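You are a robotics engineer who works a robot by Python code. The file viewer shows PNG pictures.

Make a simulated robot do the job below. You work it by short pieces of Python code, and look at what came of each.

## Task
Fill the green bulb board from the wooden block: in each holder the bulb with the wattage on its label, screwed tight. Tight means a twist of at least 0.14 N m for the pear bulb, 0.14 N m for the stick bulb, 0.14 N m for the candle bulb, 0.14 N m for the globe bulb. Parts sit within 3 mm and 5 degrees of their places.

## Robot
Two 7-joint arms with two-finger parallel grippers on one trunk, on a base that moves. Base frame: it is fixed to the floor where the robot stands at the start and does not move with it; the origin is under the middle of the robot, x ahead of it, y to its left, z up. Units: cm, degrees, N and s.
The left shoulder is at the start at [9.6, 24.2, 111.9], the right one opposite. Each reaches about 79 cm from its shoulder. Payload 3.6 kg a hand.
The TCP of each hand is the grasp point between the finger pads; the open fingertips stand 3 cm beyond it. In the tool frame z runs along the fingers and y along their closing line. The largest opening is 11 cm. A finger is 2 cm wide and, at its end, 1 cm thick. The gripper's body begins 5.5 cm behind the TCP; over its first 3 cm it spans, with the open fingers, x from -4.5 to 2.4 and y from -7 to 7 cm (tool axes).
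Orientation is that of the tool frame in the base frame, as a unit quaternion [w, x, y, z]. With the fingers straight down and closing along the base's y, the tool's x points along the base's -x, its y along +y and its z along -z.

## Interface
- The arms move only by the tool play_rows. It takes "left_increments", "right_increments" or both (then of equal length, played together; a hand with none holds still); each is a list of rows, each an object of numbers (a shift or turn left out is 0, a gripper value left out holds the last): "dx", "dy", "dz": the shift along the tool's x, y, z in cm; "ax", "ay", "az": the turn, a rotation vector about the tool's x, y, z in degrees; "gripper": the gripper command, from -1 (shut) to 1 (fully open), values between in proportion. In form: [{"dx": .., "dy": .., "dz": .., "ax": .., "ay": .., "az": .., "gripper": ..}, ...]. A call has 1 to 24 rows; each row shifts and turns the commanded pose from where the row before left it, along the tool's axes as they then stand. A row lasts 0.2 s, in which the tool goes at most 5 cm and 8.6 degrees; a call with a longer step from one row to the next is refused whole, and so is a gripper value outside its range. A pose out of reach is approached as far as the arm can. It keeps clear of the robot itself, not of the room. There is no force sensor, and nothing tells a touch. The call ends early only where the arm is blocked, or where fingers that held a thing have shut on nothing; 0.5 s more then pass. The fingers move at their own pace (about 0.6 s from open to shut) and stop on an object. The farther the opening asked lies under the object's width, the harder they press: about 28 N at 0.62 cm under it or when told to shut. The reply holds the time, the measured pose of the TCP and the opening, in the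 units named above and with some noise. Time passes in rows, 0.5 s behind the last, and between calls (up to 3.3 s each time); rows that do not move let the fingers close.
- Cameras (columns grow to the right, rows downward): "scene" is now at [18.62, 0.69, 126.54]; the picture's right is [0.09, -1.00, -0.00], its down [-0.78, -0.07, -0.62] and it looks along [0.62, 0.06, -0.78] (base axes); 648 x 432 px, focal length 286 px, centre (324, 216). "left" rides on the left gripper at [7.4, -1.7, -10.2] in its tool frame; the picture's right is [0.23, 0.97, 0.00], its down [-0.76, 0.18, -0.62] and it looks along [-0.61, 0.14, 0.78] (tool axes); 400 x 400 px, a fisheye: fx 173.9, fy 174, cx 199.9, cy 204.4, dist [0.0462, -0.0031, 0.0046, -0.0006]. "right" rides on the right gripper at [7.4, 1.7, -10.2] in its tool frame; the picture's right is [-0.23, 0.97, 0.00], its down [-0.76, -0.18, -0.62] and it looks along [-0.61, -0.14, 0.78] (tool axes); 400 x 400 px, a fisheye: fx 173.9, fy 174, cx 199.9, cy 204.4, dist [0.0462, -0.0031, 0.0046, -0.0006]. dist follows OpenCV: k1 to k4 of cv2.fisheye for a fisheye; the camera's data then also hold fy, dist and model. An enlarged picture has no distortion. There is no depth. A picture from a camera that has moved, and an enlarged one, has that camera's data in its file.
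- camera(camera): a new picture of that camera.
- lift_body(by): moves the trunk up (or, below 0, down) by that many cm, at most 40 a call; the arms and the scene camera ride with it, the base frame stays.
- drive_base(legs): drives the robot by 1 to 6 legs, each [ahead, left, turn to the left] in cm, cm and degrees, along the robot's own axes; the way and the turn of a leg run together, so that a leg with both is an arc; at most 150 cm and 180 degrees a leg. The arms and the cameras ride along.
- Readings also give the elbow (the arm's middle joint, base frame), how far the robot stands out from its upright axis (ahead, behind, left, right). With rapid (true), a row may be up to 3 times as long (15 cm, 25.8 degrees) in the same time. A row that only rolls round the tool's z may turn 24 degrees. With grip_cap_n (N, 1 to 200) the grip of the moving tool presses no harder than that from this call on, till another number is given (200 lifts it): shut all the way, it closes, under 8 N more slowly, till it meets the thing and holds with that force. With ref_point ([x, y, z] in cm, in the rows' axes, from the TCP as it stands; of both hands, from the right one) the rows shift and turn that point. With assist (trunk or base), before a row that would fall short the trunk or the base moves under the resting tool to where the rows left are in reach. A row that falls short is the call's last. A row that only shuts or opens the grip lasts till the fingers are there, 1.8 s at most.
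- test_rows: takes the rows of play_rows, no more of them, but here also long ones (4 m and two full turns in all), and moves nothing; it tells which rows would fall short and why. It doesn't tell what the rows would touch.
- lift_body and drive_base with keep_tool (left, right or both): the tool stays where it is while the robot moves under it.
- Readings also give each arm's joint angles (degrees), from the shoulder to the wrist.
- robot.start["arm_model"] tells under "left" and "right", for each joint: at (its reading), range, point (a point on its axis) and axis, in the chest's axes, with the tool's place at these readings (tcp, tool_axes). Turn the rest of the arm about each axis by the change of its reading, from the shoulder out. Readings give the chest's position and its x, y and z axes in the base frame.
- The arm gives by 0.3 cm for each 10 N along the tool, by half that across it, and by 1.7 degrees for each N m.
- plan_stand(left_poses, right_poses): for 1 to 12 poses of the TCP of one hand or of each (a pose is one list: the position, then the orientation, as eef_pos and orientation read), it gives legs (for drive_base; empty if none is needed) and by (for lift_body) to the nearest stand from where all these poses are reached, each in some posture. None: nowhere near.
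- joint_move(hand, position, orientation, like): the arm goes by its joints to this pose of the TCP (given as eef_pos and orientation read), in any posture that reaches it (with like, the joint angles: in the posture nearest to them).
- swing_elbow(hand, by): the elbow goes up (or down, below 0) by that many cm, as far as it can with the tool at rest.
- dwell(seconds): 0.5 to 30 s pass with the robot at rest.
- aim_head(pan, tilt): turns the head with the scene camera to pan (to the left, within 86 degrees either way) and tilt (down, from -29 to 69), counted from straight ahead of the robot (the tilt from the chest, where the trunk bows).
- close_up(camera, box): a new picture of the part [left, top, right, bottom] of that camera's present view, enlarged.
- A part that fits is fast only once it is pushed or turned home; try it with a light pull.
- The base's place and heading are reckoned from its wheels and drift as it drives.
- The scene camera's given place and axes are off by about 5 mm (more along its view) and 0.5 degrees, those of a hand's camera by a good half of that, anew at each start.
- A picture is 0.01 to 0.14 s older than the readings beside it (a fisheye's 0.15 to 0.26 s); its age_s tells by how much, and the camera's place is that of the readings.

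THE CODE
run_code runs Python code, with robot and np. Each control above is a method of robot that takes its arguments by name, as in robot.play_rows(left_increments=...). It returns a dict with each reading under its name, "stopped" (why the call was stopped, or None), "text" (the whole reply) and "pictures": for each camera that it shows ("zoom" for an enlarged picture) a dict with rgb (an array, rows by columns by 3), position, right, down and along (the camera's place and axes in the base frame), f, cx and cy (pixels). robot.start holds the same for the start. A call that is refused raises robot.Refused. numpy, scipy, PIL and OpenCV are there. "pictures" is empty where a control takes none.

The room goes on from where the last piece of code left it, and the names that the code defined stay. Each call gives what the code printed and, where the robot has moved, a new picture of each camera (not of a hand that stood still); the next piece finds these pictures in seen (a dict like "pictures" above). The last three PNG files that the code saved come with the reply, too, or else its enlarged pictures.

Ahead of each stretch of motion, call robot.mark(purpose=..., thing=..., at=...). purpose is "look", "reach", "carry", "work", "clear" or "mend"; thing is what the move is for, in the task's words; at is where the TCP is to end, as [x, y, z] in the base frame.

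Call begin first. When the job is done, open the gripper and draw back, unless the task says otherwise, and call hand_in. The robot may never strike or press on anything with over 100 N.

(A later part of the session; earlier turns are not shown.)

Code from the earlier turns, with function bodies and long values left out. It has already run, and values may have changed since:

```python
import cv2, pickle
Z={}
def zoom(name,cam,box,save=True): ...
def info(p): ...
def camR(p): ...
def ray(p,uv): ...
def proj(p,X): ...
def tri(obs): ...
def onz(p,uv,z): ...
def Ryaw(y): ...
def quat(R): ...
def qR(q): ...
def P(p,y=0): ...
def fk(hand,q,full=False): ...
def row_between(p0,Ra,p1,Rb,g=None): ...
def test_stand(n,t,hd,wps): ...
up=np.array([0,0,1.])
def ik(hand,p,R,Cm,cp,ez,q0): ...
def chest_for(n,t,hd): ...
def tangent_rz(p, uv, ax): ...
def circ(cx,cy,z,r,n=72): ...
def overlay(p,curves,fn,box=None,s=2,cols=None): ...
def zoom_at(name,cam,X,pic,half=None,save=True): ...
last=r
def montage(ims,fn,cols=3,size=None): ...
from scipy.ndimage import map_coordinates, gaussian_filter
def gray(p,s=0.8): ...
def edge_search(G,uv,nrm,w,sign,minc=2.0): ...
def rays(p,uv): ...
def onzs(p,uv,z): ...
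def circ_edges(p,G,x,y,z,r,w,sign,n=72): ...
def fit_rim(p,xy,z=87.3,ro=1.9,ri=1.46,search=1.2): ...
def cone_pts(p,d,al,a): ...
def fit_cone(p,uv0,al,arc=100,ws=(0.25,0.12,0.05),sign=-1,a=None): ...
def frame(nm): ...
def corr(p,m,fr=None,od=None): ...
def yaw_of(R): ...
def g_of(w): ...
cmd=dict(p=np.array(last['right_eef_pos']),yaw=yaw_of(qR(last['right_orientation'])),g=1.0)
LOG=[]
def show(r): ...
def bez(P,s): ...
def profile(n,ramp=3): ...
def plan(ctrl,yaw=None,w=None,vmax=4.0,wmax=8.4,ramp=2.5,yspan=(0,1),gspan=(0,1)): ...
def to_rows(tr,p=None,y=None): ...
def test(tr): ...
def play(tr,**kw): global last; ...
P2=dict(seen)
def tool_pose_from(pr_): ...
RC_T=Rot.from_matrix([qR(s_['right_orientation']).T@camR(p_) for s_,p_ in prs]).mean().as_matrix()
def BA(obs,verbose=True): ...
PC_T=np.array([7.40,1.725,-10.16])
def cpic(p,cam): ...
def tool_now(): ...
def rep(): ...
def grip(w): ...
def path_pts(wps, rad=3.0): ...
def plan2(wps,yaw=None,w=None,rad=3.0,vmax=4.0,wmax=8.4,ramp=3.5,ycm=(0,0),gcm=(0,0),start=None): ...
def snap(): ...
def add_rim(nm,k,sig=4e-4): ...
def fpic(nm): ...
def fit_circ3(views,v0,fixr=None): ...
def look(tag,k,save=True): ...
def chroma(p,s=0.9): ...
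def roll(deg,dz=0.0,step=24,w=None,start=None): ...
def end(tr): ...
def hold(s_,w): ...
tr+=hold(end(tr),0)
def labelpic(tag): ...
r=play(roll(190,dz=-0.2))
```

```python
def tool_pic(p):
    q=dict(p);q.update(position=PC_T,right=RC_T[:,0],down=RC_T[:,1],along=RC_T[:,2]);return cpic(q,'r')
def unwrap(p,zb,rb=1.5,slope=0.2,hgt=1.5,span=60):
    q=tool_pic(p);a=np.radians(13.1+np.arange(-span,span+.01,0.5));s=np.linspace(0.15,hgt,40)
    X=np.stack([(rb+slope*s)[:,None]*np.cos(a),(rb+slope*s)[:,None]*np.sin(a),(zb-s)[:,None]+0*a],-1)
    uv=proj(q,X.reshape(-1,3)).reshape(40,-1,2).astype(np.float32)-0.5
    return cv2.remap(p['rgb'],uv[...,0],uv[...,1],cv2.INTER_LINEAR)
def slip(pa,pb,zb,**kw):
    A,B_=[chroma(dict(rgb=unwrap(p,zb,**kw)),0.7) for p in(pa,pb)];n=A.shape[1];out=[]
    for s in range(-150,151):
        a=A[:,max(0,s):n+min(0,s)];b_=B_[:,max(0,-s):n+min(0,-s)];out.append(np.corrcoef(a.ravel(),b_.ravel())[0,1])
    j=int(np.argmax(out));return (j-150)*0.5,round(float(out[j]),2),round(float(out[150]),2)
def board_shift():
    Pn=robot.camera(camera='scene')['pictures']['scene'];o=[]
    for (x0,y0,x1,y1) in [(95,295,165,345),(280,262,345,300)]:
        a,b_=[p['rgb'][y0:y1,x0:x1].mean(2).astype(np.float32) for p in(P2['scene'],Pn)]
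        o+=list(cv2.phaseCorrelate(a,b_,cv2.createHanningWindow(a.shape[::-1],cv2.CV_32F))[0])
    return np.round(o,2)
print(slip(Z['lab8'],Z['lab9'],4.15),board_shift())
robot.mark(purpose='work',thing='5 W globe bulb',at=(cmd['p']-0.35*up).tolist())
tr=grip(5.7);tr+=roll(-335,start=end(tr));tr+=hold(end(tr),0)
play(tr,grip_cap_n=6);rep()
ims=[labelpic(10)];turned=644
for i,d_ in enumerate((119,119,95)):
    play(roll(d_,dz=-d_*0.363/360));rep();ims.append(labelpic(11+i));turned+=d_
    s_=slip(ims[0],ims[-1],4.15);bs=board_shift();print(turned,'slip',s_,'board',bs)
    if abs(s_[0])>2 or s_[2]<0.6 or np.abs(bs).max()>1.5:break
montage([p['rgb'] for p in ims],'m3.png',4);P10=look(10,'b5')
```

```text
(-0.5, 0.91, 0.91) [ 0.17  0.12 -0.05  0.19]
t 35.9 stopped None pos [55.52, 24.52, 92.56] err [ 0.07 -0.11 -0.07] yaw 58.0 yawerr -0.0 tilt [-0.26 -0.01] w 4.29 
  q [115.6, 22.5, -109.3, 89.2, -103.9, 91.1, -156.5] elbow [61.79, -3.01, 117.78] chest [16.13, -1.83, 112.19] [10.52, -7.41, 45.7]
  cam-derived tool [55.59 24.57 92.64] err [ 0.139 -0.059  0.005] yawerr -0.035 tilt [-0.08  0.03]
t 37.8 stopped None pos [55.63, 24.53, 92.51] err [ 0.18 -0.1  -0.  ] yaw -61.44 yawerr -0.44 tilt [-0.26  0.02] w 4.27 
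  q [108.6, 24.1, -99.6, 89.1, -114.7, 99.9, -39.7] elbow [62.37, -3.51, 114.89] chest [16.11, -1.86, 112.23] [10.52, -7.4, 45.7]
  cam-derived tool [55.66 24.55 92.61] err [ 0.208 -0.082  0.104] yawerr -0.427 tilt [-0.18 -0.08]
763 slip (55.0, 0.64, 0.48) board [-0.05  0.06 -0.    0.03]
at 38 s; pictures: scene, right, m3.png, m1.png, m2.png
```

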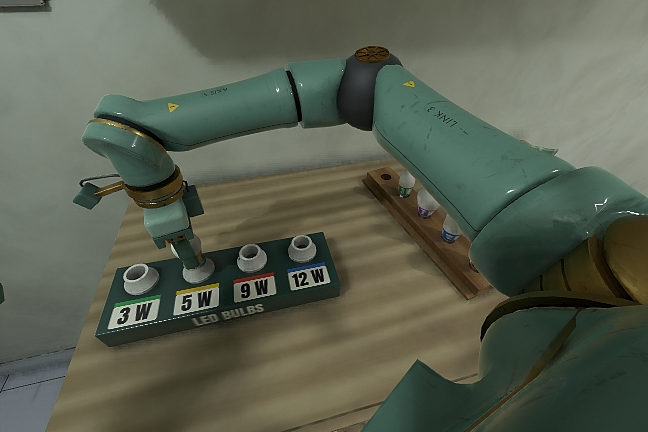

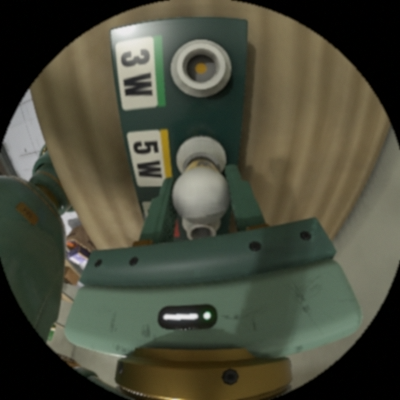

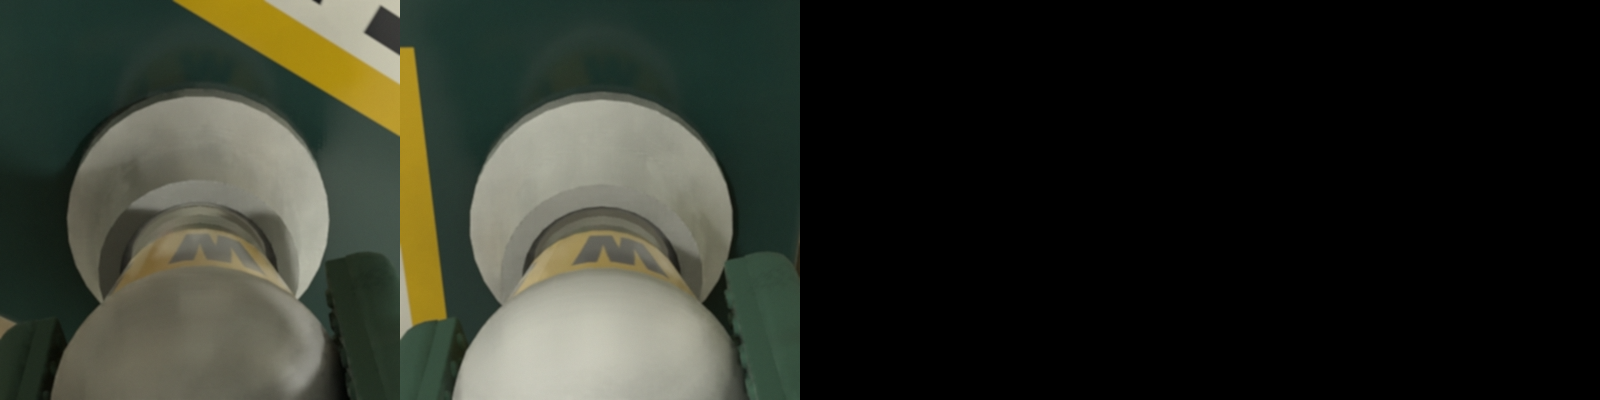

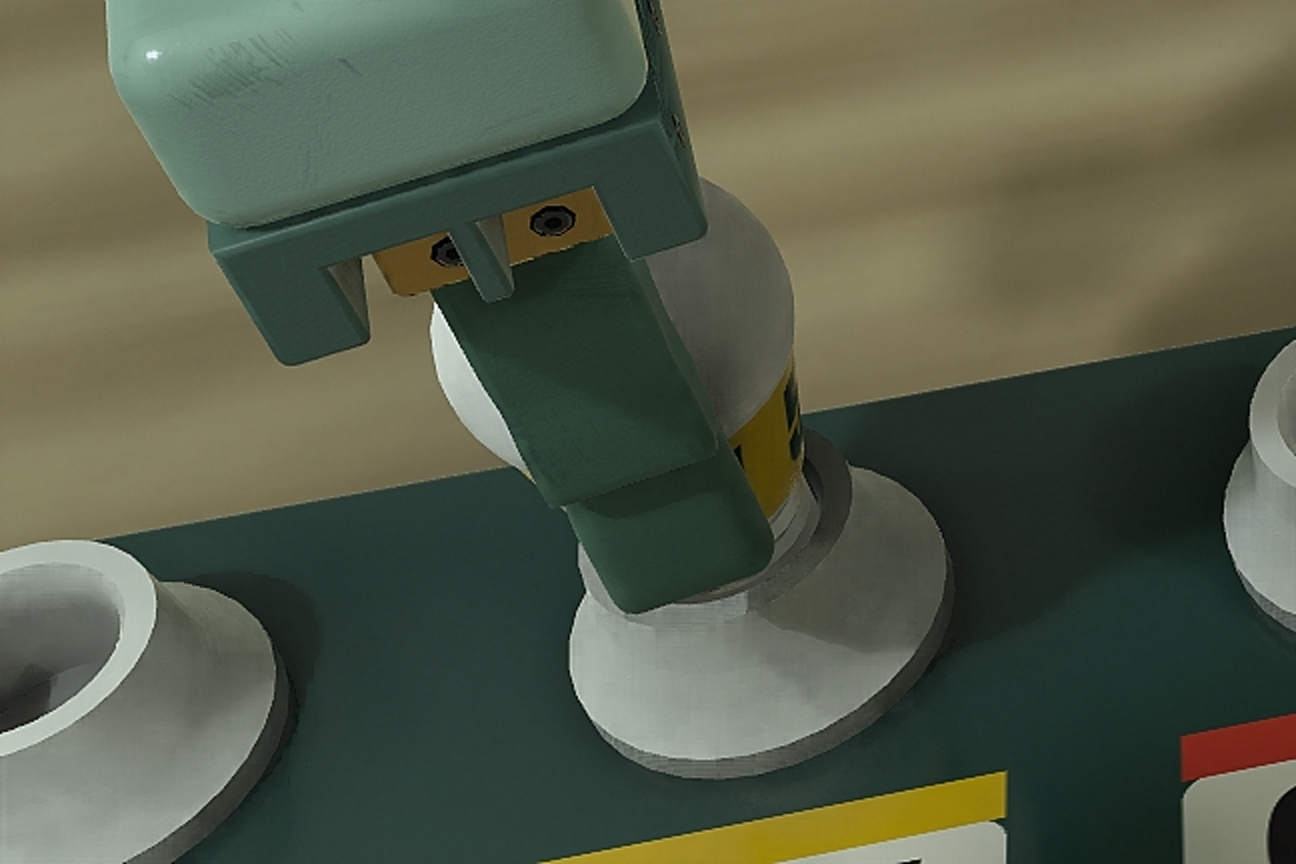

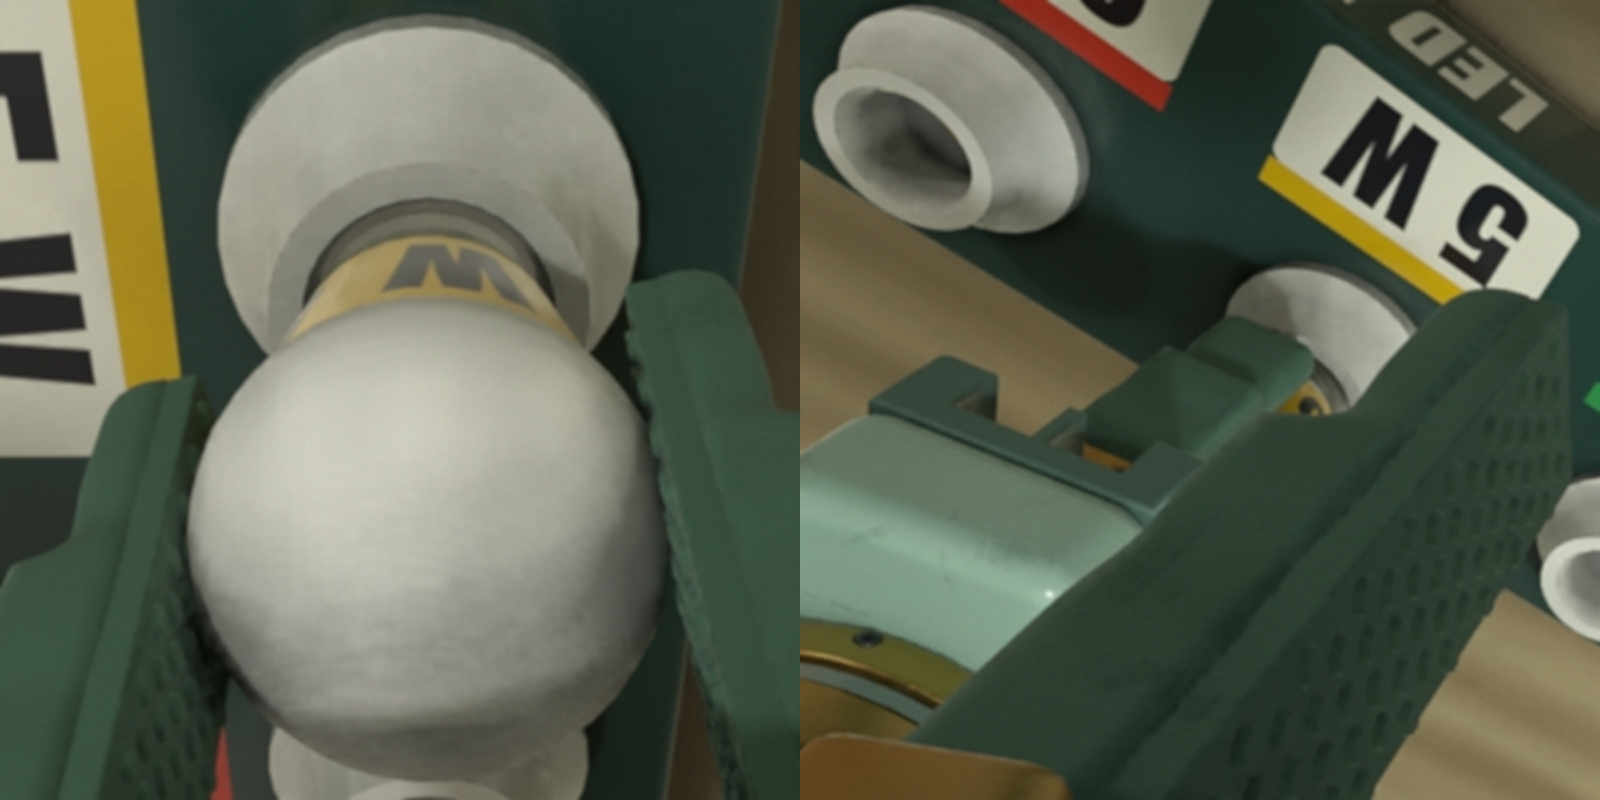

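```python
def align_to(pref,p,box):
    # shift of static background between two zooms
    x0,y0,x1,y1=box;a,b_=[q['rgb'][y0:y1,x0:x1].mean(2).astype(np.float32) for q in(pref,p)]
    W=np.eye(2,3,dtype=np.float32);cv2.findTransformECC(a,b_,W,cv2.MOTION_TRANSLATION);return W[:,2]
crops=[]
for n in ('s5_b','s6_b','s8_b','s9_b','s10_b'):
    sh=align_to(Z['s5_b'],Z[n],(280,330,490,400));G=gray(Z[n]);
    # right edge of the globe
    e=[]
    for y in range(130,175,3):
        o,ok=edge_search(G,np.array([[393.,y]]),np.array([[1.,0]]),14,0,0.5);e.append(o[0,0])
    print(n,sh,np.round(np.array(e)-sh[0],1))
    M=np.array([[1,0,-sh[0]],[0,1,-sh[1]]],np.float32)
    im=cv2.warpAffine(Z[n]['rgb'],M,(648,432))[60:310,340:440];im=cv2.resize(im,None,fx=3,fy=3,interpolation=cv2.INTER_CUBIC);im[::50,::4]=255;im[::4,::50]=255;crops.append(im)
montage(crops,'m1.png',5)
montage([cv2.resize(unwrap(p,4.15),None,fx=4,fy=4) for p in (Z['lab8'],Z['lab9'],Z['lab10'],Z['lab11'])],'m2.png',1)
for c_,r_ in LOG:
    X,T=fk('right',r_['right_joint angles']);Cm=np.array(r_['chest axes']).T
    print(round(c_['yaw']),(Cm@X+r_['chest position']-c_['p']).round(2),round((yaw_of(Cm@T)-c_['yaw']+180)%360-180,2),r_['right_grip_width'])
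```

```text
s5_b [ 0. -0.] [389.  389.  389.2 389.5 390.5 392.2 394.2 397.2 399.2 401.2 404.2 406.  389.5 389.2 388.7]
s6_b [-0.689  0.152] [390.9 391.7 391.7 392.4 392.4 392.4 392.4 391.9 390.7 389.7 389.4 391.4 390.7 389.7 389.4]
s8_b [-1.188  0.389] [399.9 399.2 397.4 395.4 394.7 393.9 394.2 394.2 394.2 394.2 394.2 393.7 393.2 393.9 394.2]
s9_b [-0.638 -0.243] [391.6 392.6 393.9 394.6 395.4 395.6 395.9 396.1 396.4 394.9 394.9 394.6 395.4 394.9 394.6]
s10_b [-0.309 -0.214] [391.8 393.1 394.3 395.3 396.1 396.3 397.3 397.3 397.3 397.3 397.6 397.3 397.3 397.3 397.1]
-15 [-0.04 -0.1   0.14] -0.18 7.0
-15 [ 0.1  -0.08  0.1 ] -0.1 7.0
-15 [ 0.12 -0.09  0.1 ] -0.19 4.3
45 [ 0.17 -0.17  0.02] -0.15 4.3
45 [ 0.24 -0.17  0.29] -0.37 4.3
-266 [ 0.2  -0.17  0.02] -0.08 4.26
56 [ 0.26 -0.15  0.11] -0.11 4.34
-87 [ 0.18 -0.24  0.12] -0.15 4.34
-277 [ 0.17 -0.04  0.05] -0.3 4.34
58 [ 0.13 -0.14  0.01] 0.02 4.29
-61 [ 0.2  -0.12  0.03] -0.39 4.27
at 38 s; pictures: m1.png, m2.png
```

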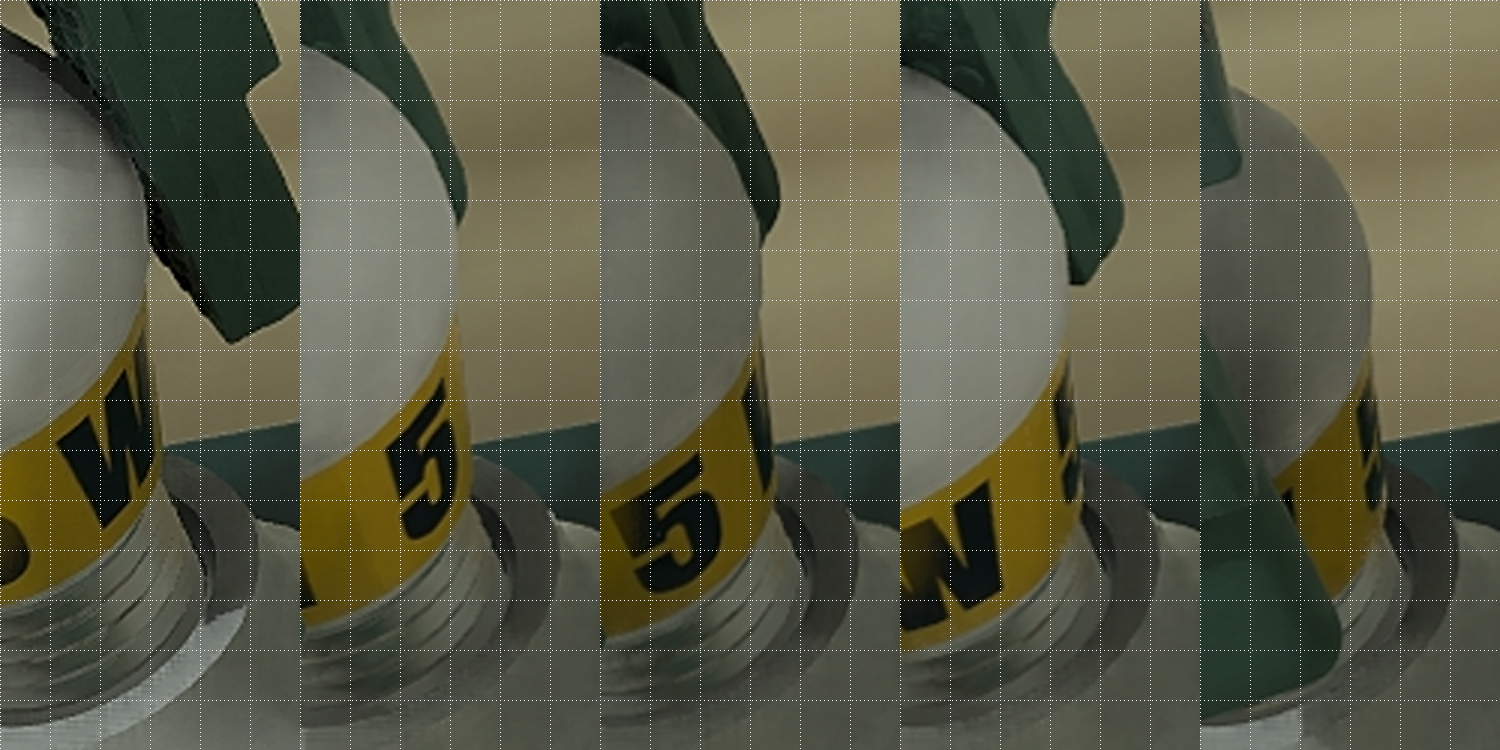

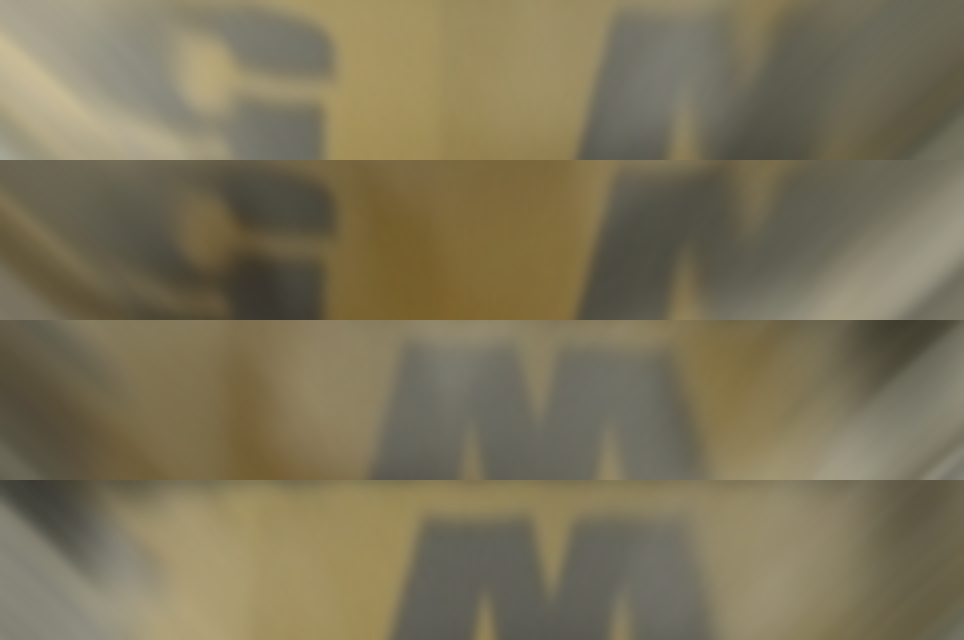

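```python
play(roll(71,dz=-71*0.363/360));rep();labelpic(12);P11=look(11,'b5',False);print(board_shift())
montage([Z[n]['rgb'] for n in('s10_b','s11_b')],'m1.png',2);montage([overlay(n,[],None) for n in('lab11','lab12')],'m2.png',2)
montage([cv2.resize(unwrap(Z[n],4.15),None,fx=4,fy=4) for n in ('lab10','lab11','lab12')],'m3.png',1)
```

```text
t 39.0 stopped None pos [55.71, 24.47, 92.42] err [ 0.26 -0.16 -0.02] yaw -131.99 yawerr 0.01 tilt [0.06 0.15] w 4.28 
  q [102.9, 24.7, -91.6, 89.4, -123.8, 107.6, 28.0] elbow [62.74, -3.92, 112.0] chest [16.16, -1.83, 112.22] [10.52, -7.4, 45.7]
  cam-derived tool [55.53 24.54 92.55] err [ 0.078 -0.094  0.108] yawerr -0.116 tilt [-0.03 -0.04]
[-0.07  0.11  0.06  0.18]
at 39 s; pictures: scene, right, m1.png, m2.png, m3.png
```

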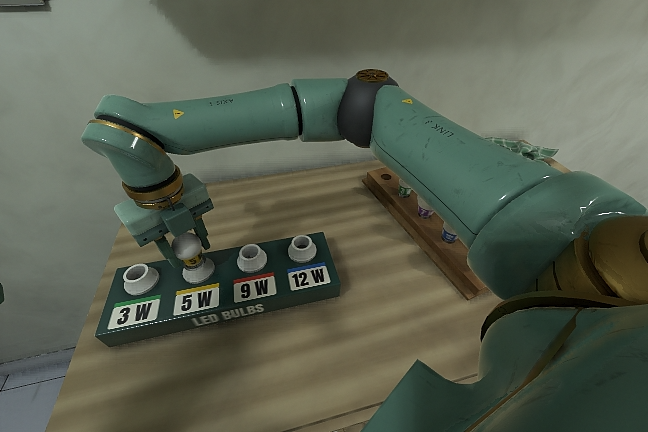

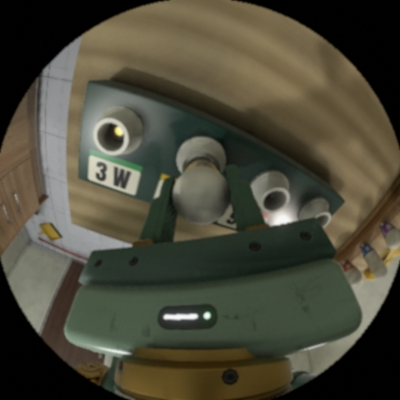

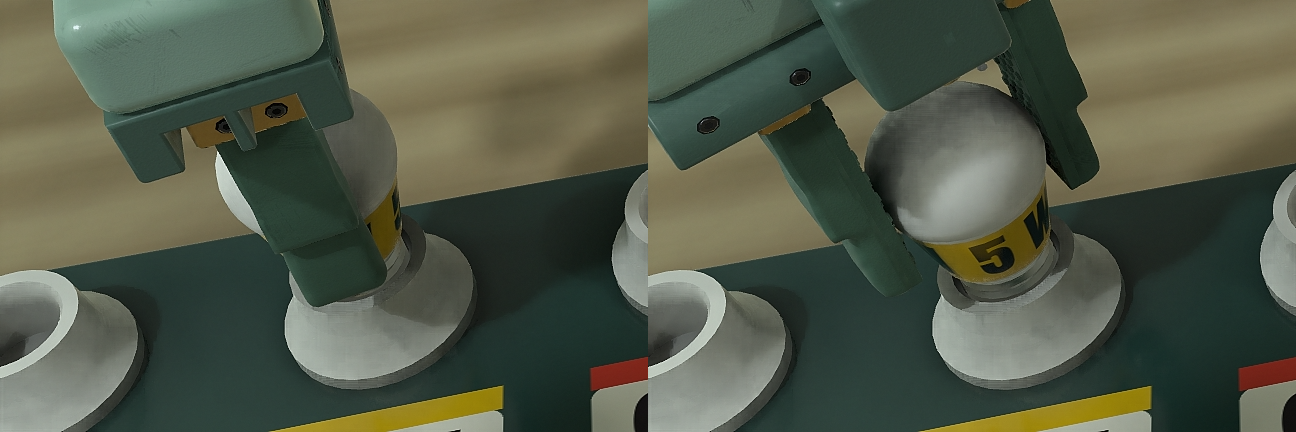

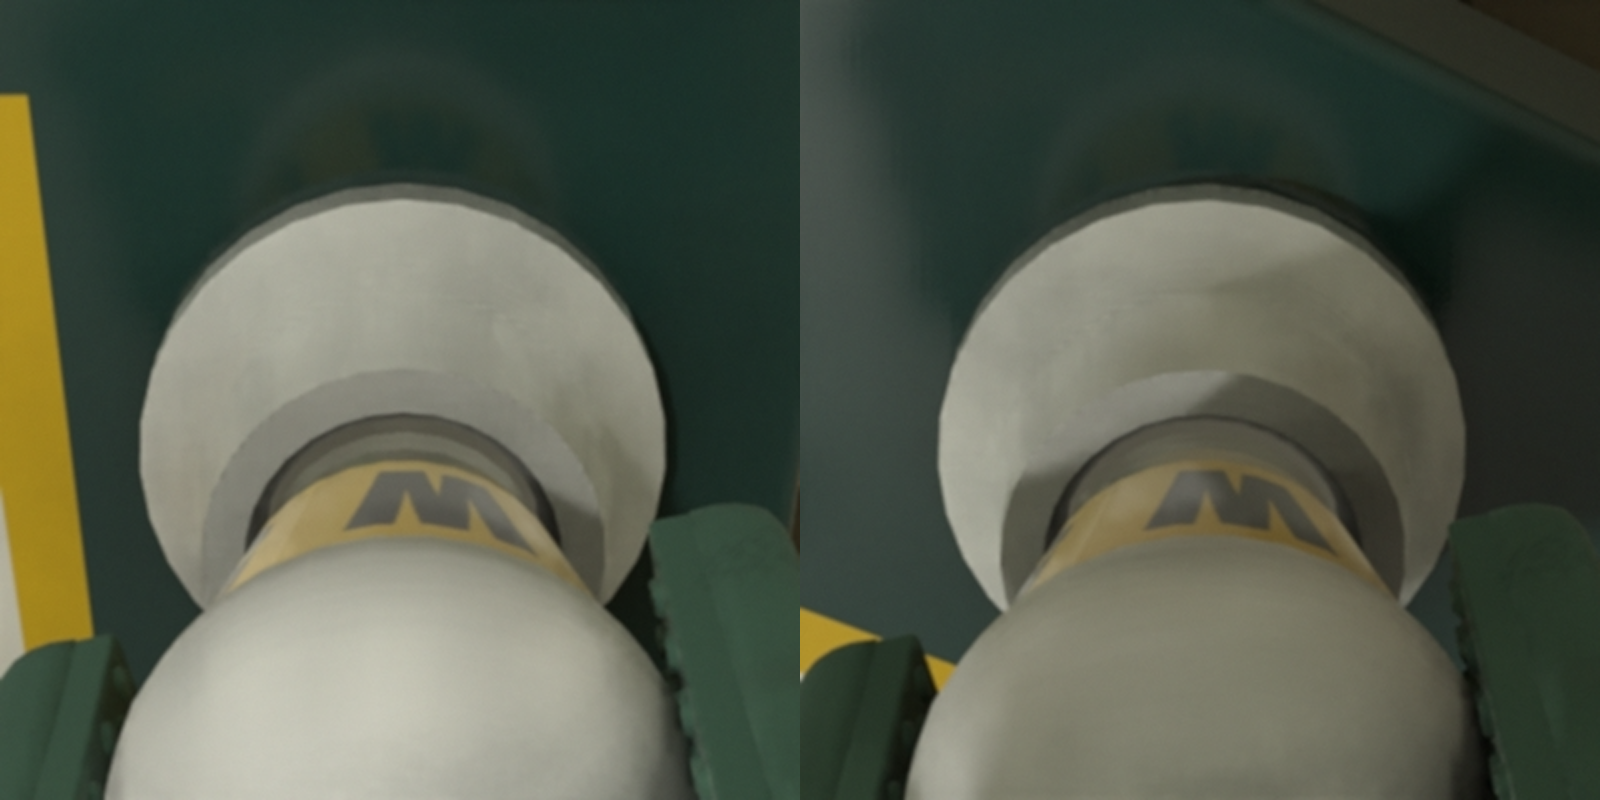

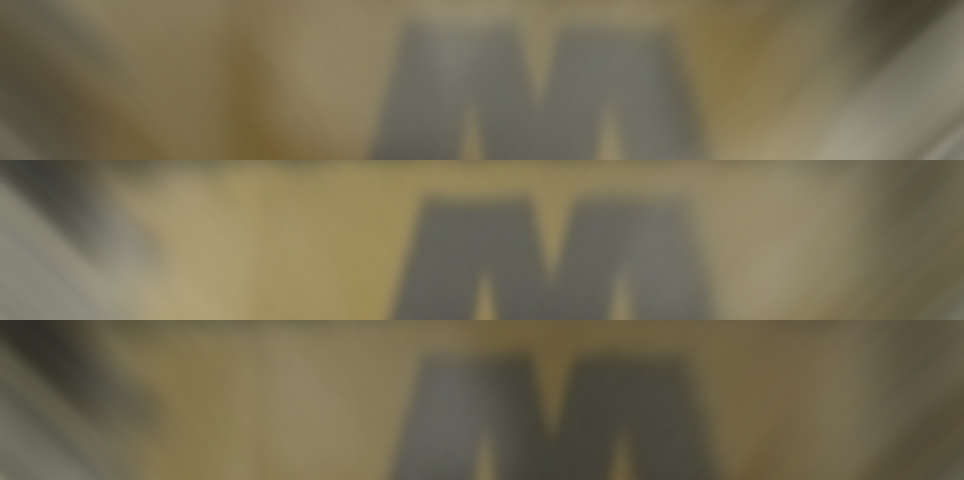

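```python
play(roll(147,dz=-147*0.363/360));rep();labelpic(13);P12=look(12,'b5',False);print(board_shift())
montage([Z[n]['rgb'] for n in('s11_b','s12_b')],'m1.png',2);montage([overlay(n,[],None) for n in('lab12','lab13')],'m2.png',2)
montage([cv2.resize(unwrap(Z[n],4.15),None,fx=4,fy=4) for n in ('lab12','lab13')],'m3.png',1)
```

```text
t 40.9 stopped None pos [55.52, 24.55, 92.32] err [ 0.07 -0.08  0.03] yaw -279.33 yawerr -0.33 tilt [-0.09 -0.07] w 4.28 
  q [88.4, 22.6, -71.4, 89.1, -149.5, 128.9, 161.4] elbow [62.05, -3.34, 105.62] chest [16.04, -1.76, 112.24] [10.52, -7.4, 45.7]
  cam-derived tool [55.57 24.55 92.24] err [ 0.121 -0.085 -0.051] yawerr -0.329 tilt [-0.04  0.09]
[0.11 0.09 0.02 0.14]
at 41 s; pictures: scene, right, m1.png, m2.png, m3.png
```

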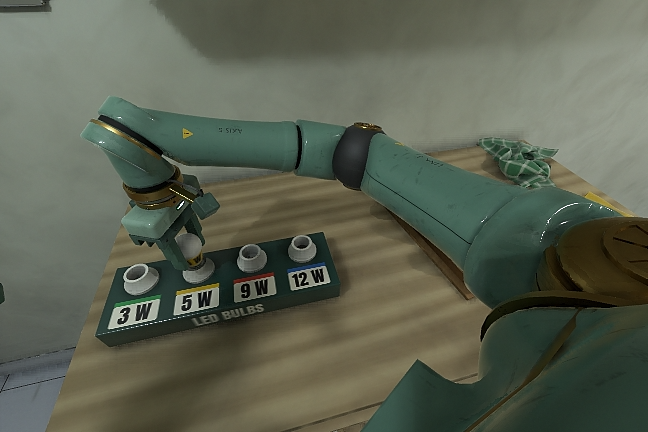

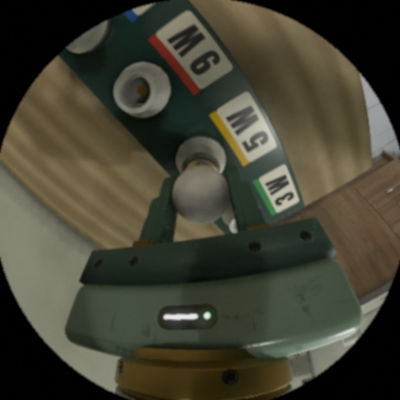

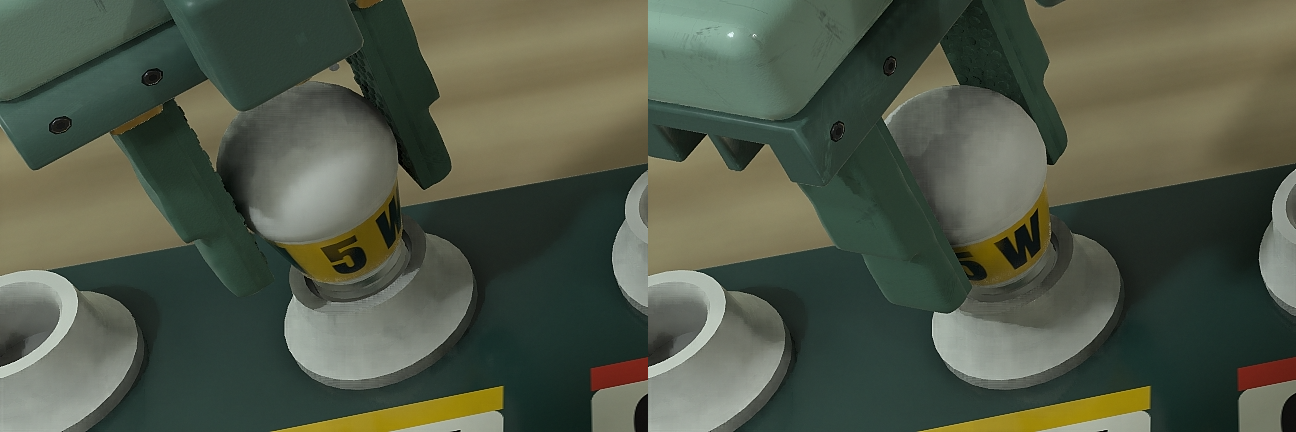

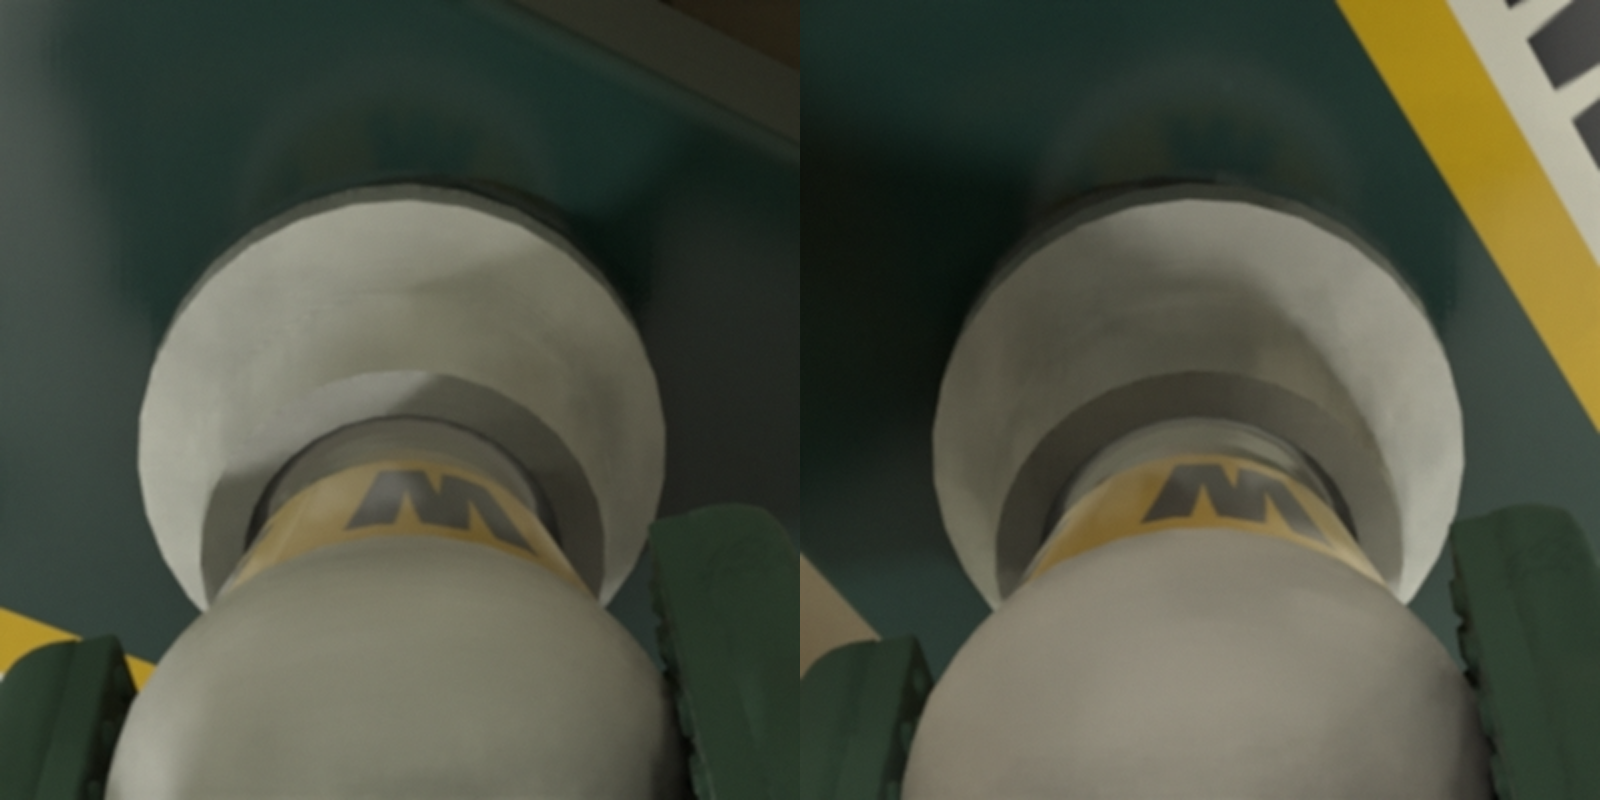

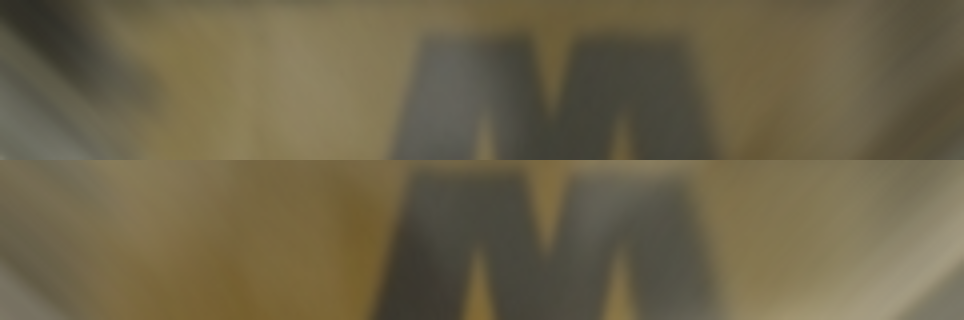

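```python
def slip(pa,pb,zb,**kw):
    # shift of the print round the bulb, degrees (+ = hand ran ahead of the bulb), its score, and the score near zero shift
    def prep(p,z): 
        c_=chroma(dict(rgb=unwrap(p,z,span=32,**kw)),0.7);return np.gradient(gaussian_filter(c_,1.5),axis=1)
    A=prep(pa,zb);n=A.shape[1];best=np.full(121,-1.)
    for dz in np.arange(-.3,.31,.05):
        B_=prep(pb,zb+dz)
        for s in range(-60,61):
            a=A[:,max(0,s):n+min(0,s)];b_=B_[:,max(0,-s):n+min(0,-s)];best[s+60]=max(best[s+60],np.corrcoef(a.ravel(),b_.ravel())[0,1])
    j=int(best.argmax());return (j-60)*0.5,round(float(best[j]),2),round(float(best[55:66].max()),2)
print(slip(Z['lab10'],Z['lab11'],4.1),slip(Z['lab12'],Z['lab13'],4.1),slip(Z['lab9'],Z['lab10'],4.1))
robot.mark(purpose='work',thing='5 W globe bulb',at=(cmd['p']-0.3*up).tolist())
tr=grip(5.7);tr+=roll(-335,start=end(tr));tr+=hold(end(tr),0)
play(tr,grip_cap_n=6);rep()
ims=[labelpic(14)];turned=981;look(13,'b5',False);sc=[Z['s13_b']]
for i,d_ in enumerate((143,95,95)):
    play(roll(d_,dz=-d_*0.363/360));rep();ims.append(labelpic(15+i));turned+=d_;look(14+i,'b5',False);sc.append(Z['s%d_b'%(14+i)])
    s_=slip(ims[0],ims[-1],4.1);bs=board_shift();print(turned,'slip',s_,'board',bs)
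    if abs(s_[0])>2.5 or s_[2]<0.6 or np.abs(bs).max()>1.5:break
montage([p['rgb'] for p in ims],'m3.png',4);montage([p['rgb'] for p in sc],'m1.png',2)
montage([cv2.resize(unwrap(p,4.15),None,fx=4,fy=4) for p in ims],'m2.png',1)
```

```text
(-2.0, 0.88, 0.88) (1.0, 0.96, 0.96) (27.5, 0.87, 0.05)
t 46.6 stopped None pos [55.56, 24.58, 92.31] err [ 0.11 -0.05  0.02] yaw 55.79 yawerr -0.21 tilt [-0.2  -0.11] w 4.33 
  q [115.3, 22.4, -109.5, 88.9, -104.0, 90.8, -154.3] elbow [61.76, -3.05, 117.55] chest [16.08, -1.75, 112.19] [10.52, -7.4, 45.7]
  cam-derived tool [55.62 24.69 92.34] err [0.169 0.053 0.045] yawerr -0.253 tilt [-0.16  0.01]
t 48.6 stopped None pos [55.57, 24.64, 92.07] err [ 0.12  0.01 -0.08] yaw -87.0 yawerr -0.0 tilt [ 0.25 -0.07] w 4.37 
  q [107.3, 24.0, -98.4, 89.0, -116.7, 101.1, -14.3] elbow [62.65, -3.2, 113.87] chest [16.05, -1.72, 112.21] [10.52, -7.4, 45.7]
  cam-derived tool [55.57 24.62 92.15] err [ 0.119 -0.012  0.002] yawerr 0.005 tilt [ 0.21 -0.1 ]
1124 slip (-8.5, 0.63, 0.04) board [0.17 0.06 0.07 0.12]
at 49 s; pictures: scene, right, m3.png, m1.png, m2.png
```

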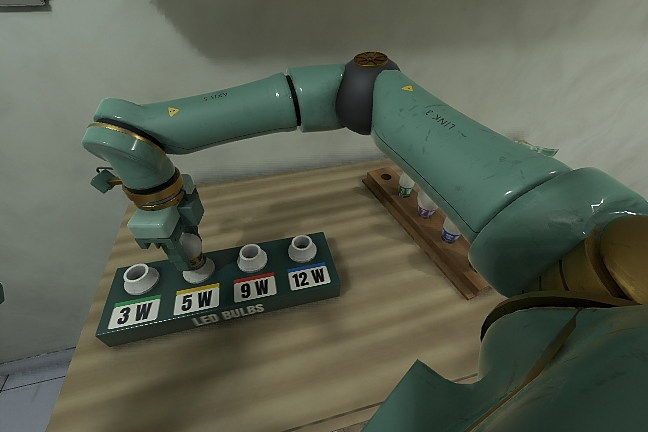

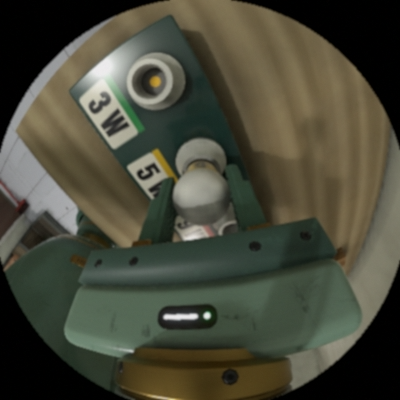

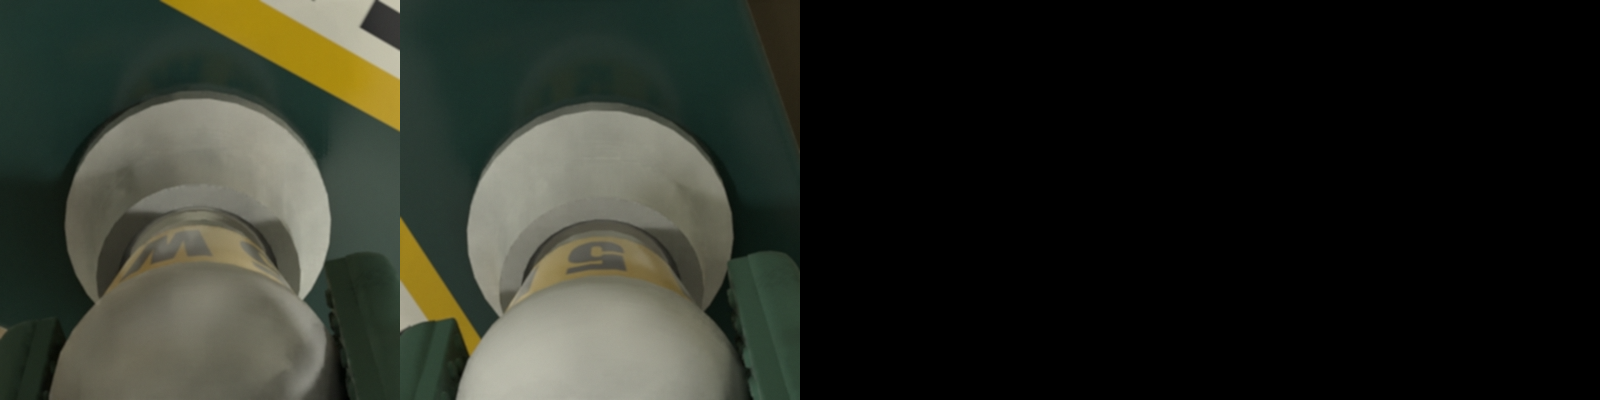

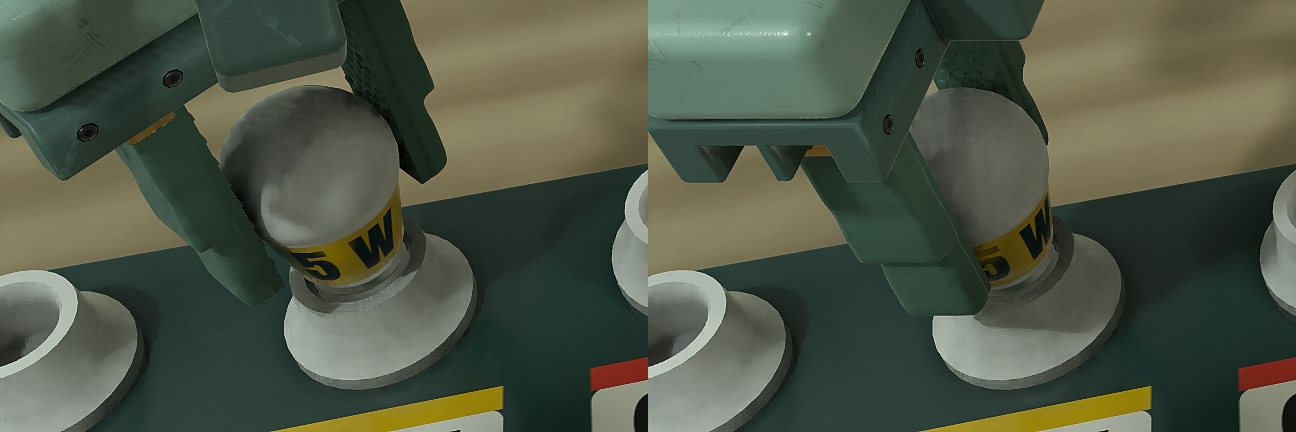

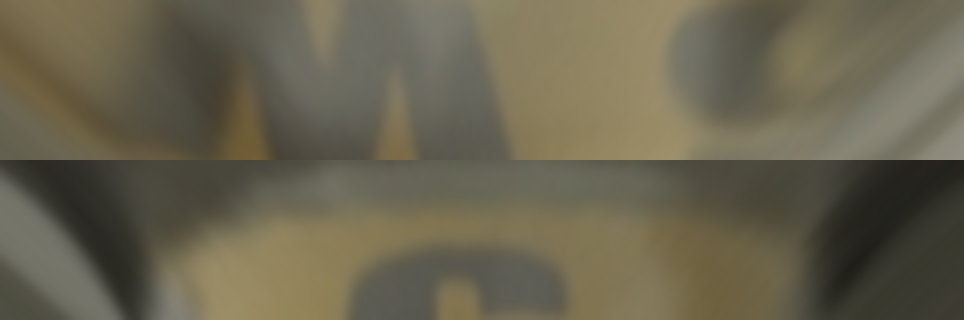

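```python
def fkyaw(r_=None):
    r_=r_ or last;X,T=fk('right',r_['right_joint angles']);Cm=np.array(r_['chest axes']).T
    return round((yaw_of(Cm@T)-cmd['yaw']+180)%360-180,2)
def wide(tag): return zoom('w%s'%tag,'right',[90,30,290,230],False)
print(fkyaw());wide('a')
robot.mark(purpose='work',thing='5 W globe bulb',at=cmd['p'].tolist())
tr=grip(0);tr+=roll(24,step=6,start=end(tr))
play(tr,grip_cap_n=12);rep();print(fkyaw(),board_shift());wide('b')
labelpic(16);look(15,'b5',False);print(slip(Z['lab15'],Z['lab16'],3.75))
montage([Z[n]['rgb'] for n in('s14_b','s15_b')],'m1.png',2);montage([overlay(n,[],None) for n in('lab15','lab16')],'m2.png',2)
montage([overlay(n,[],None) for n in('wa','wb')],'m3.png',2)
```

```text
-0.05
t 50.3 stopped None pos [55.62, 24.61, 92.04] err [ 0.17 -0.02 -0.11] yaw -110.36 yawerr 0.64 tilt [ 0.13 -0.19] w 4.28 
  q [104.8, 24.4, -94.9, 89.0, -120.4, 104.4, 7.6] elbow [62.5, -3.64, 113.0] chest [16.06, -1.71, 112.2] [10.52, -7.4, 45.7]
  cam-derived tool [55.52 24.67 92.12] err [ 0.061  0.032 -0.022] yawerr 0.644 tilt [ 0.04 -0.15]
0.54 [0.17 0.05 0.09 0.14]
(24.0, 0.9, 0.14)
at 50 s; pictures: scene, right, m1.png, m2.png, m3.png
```

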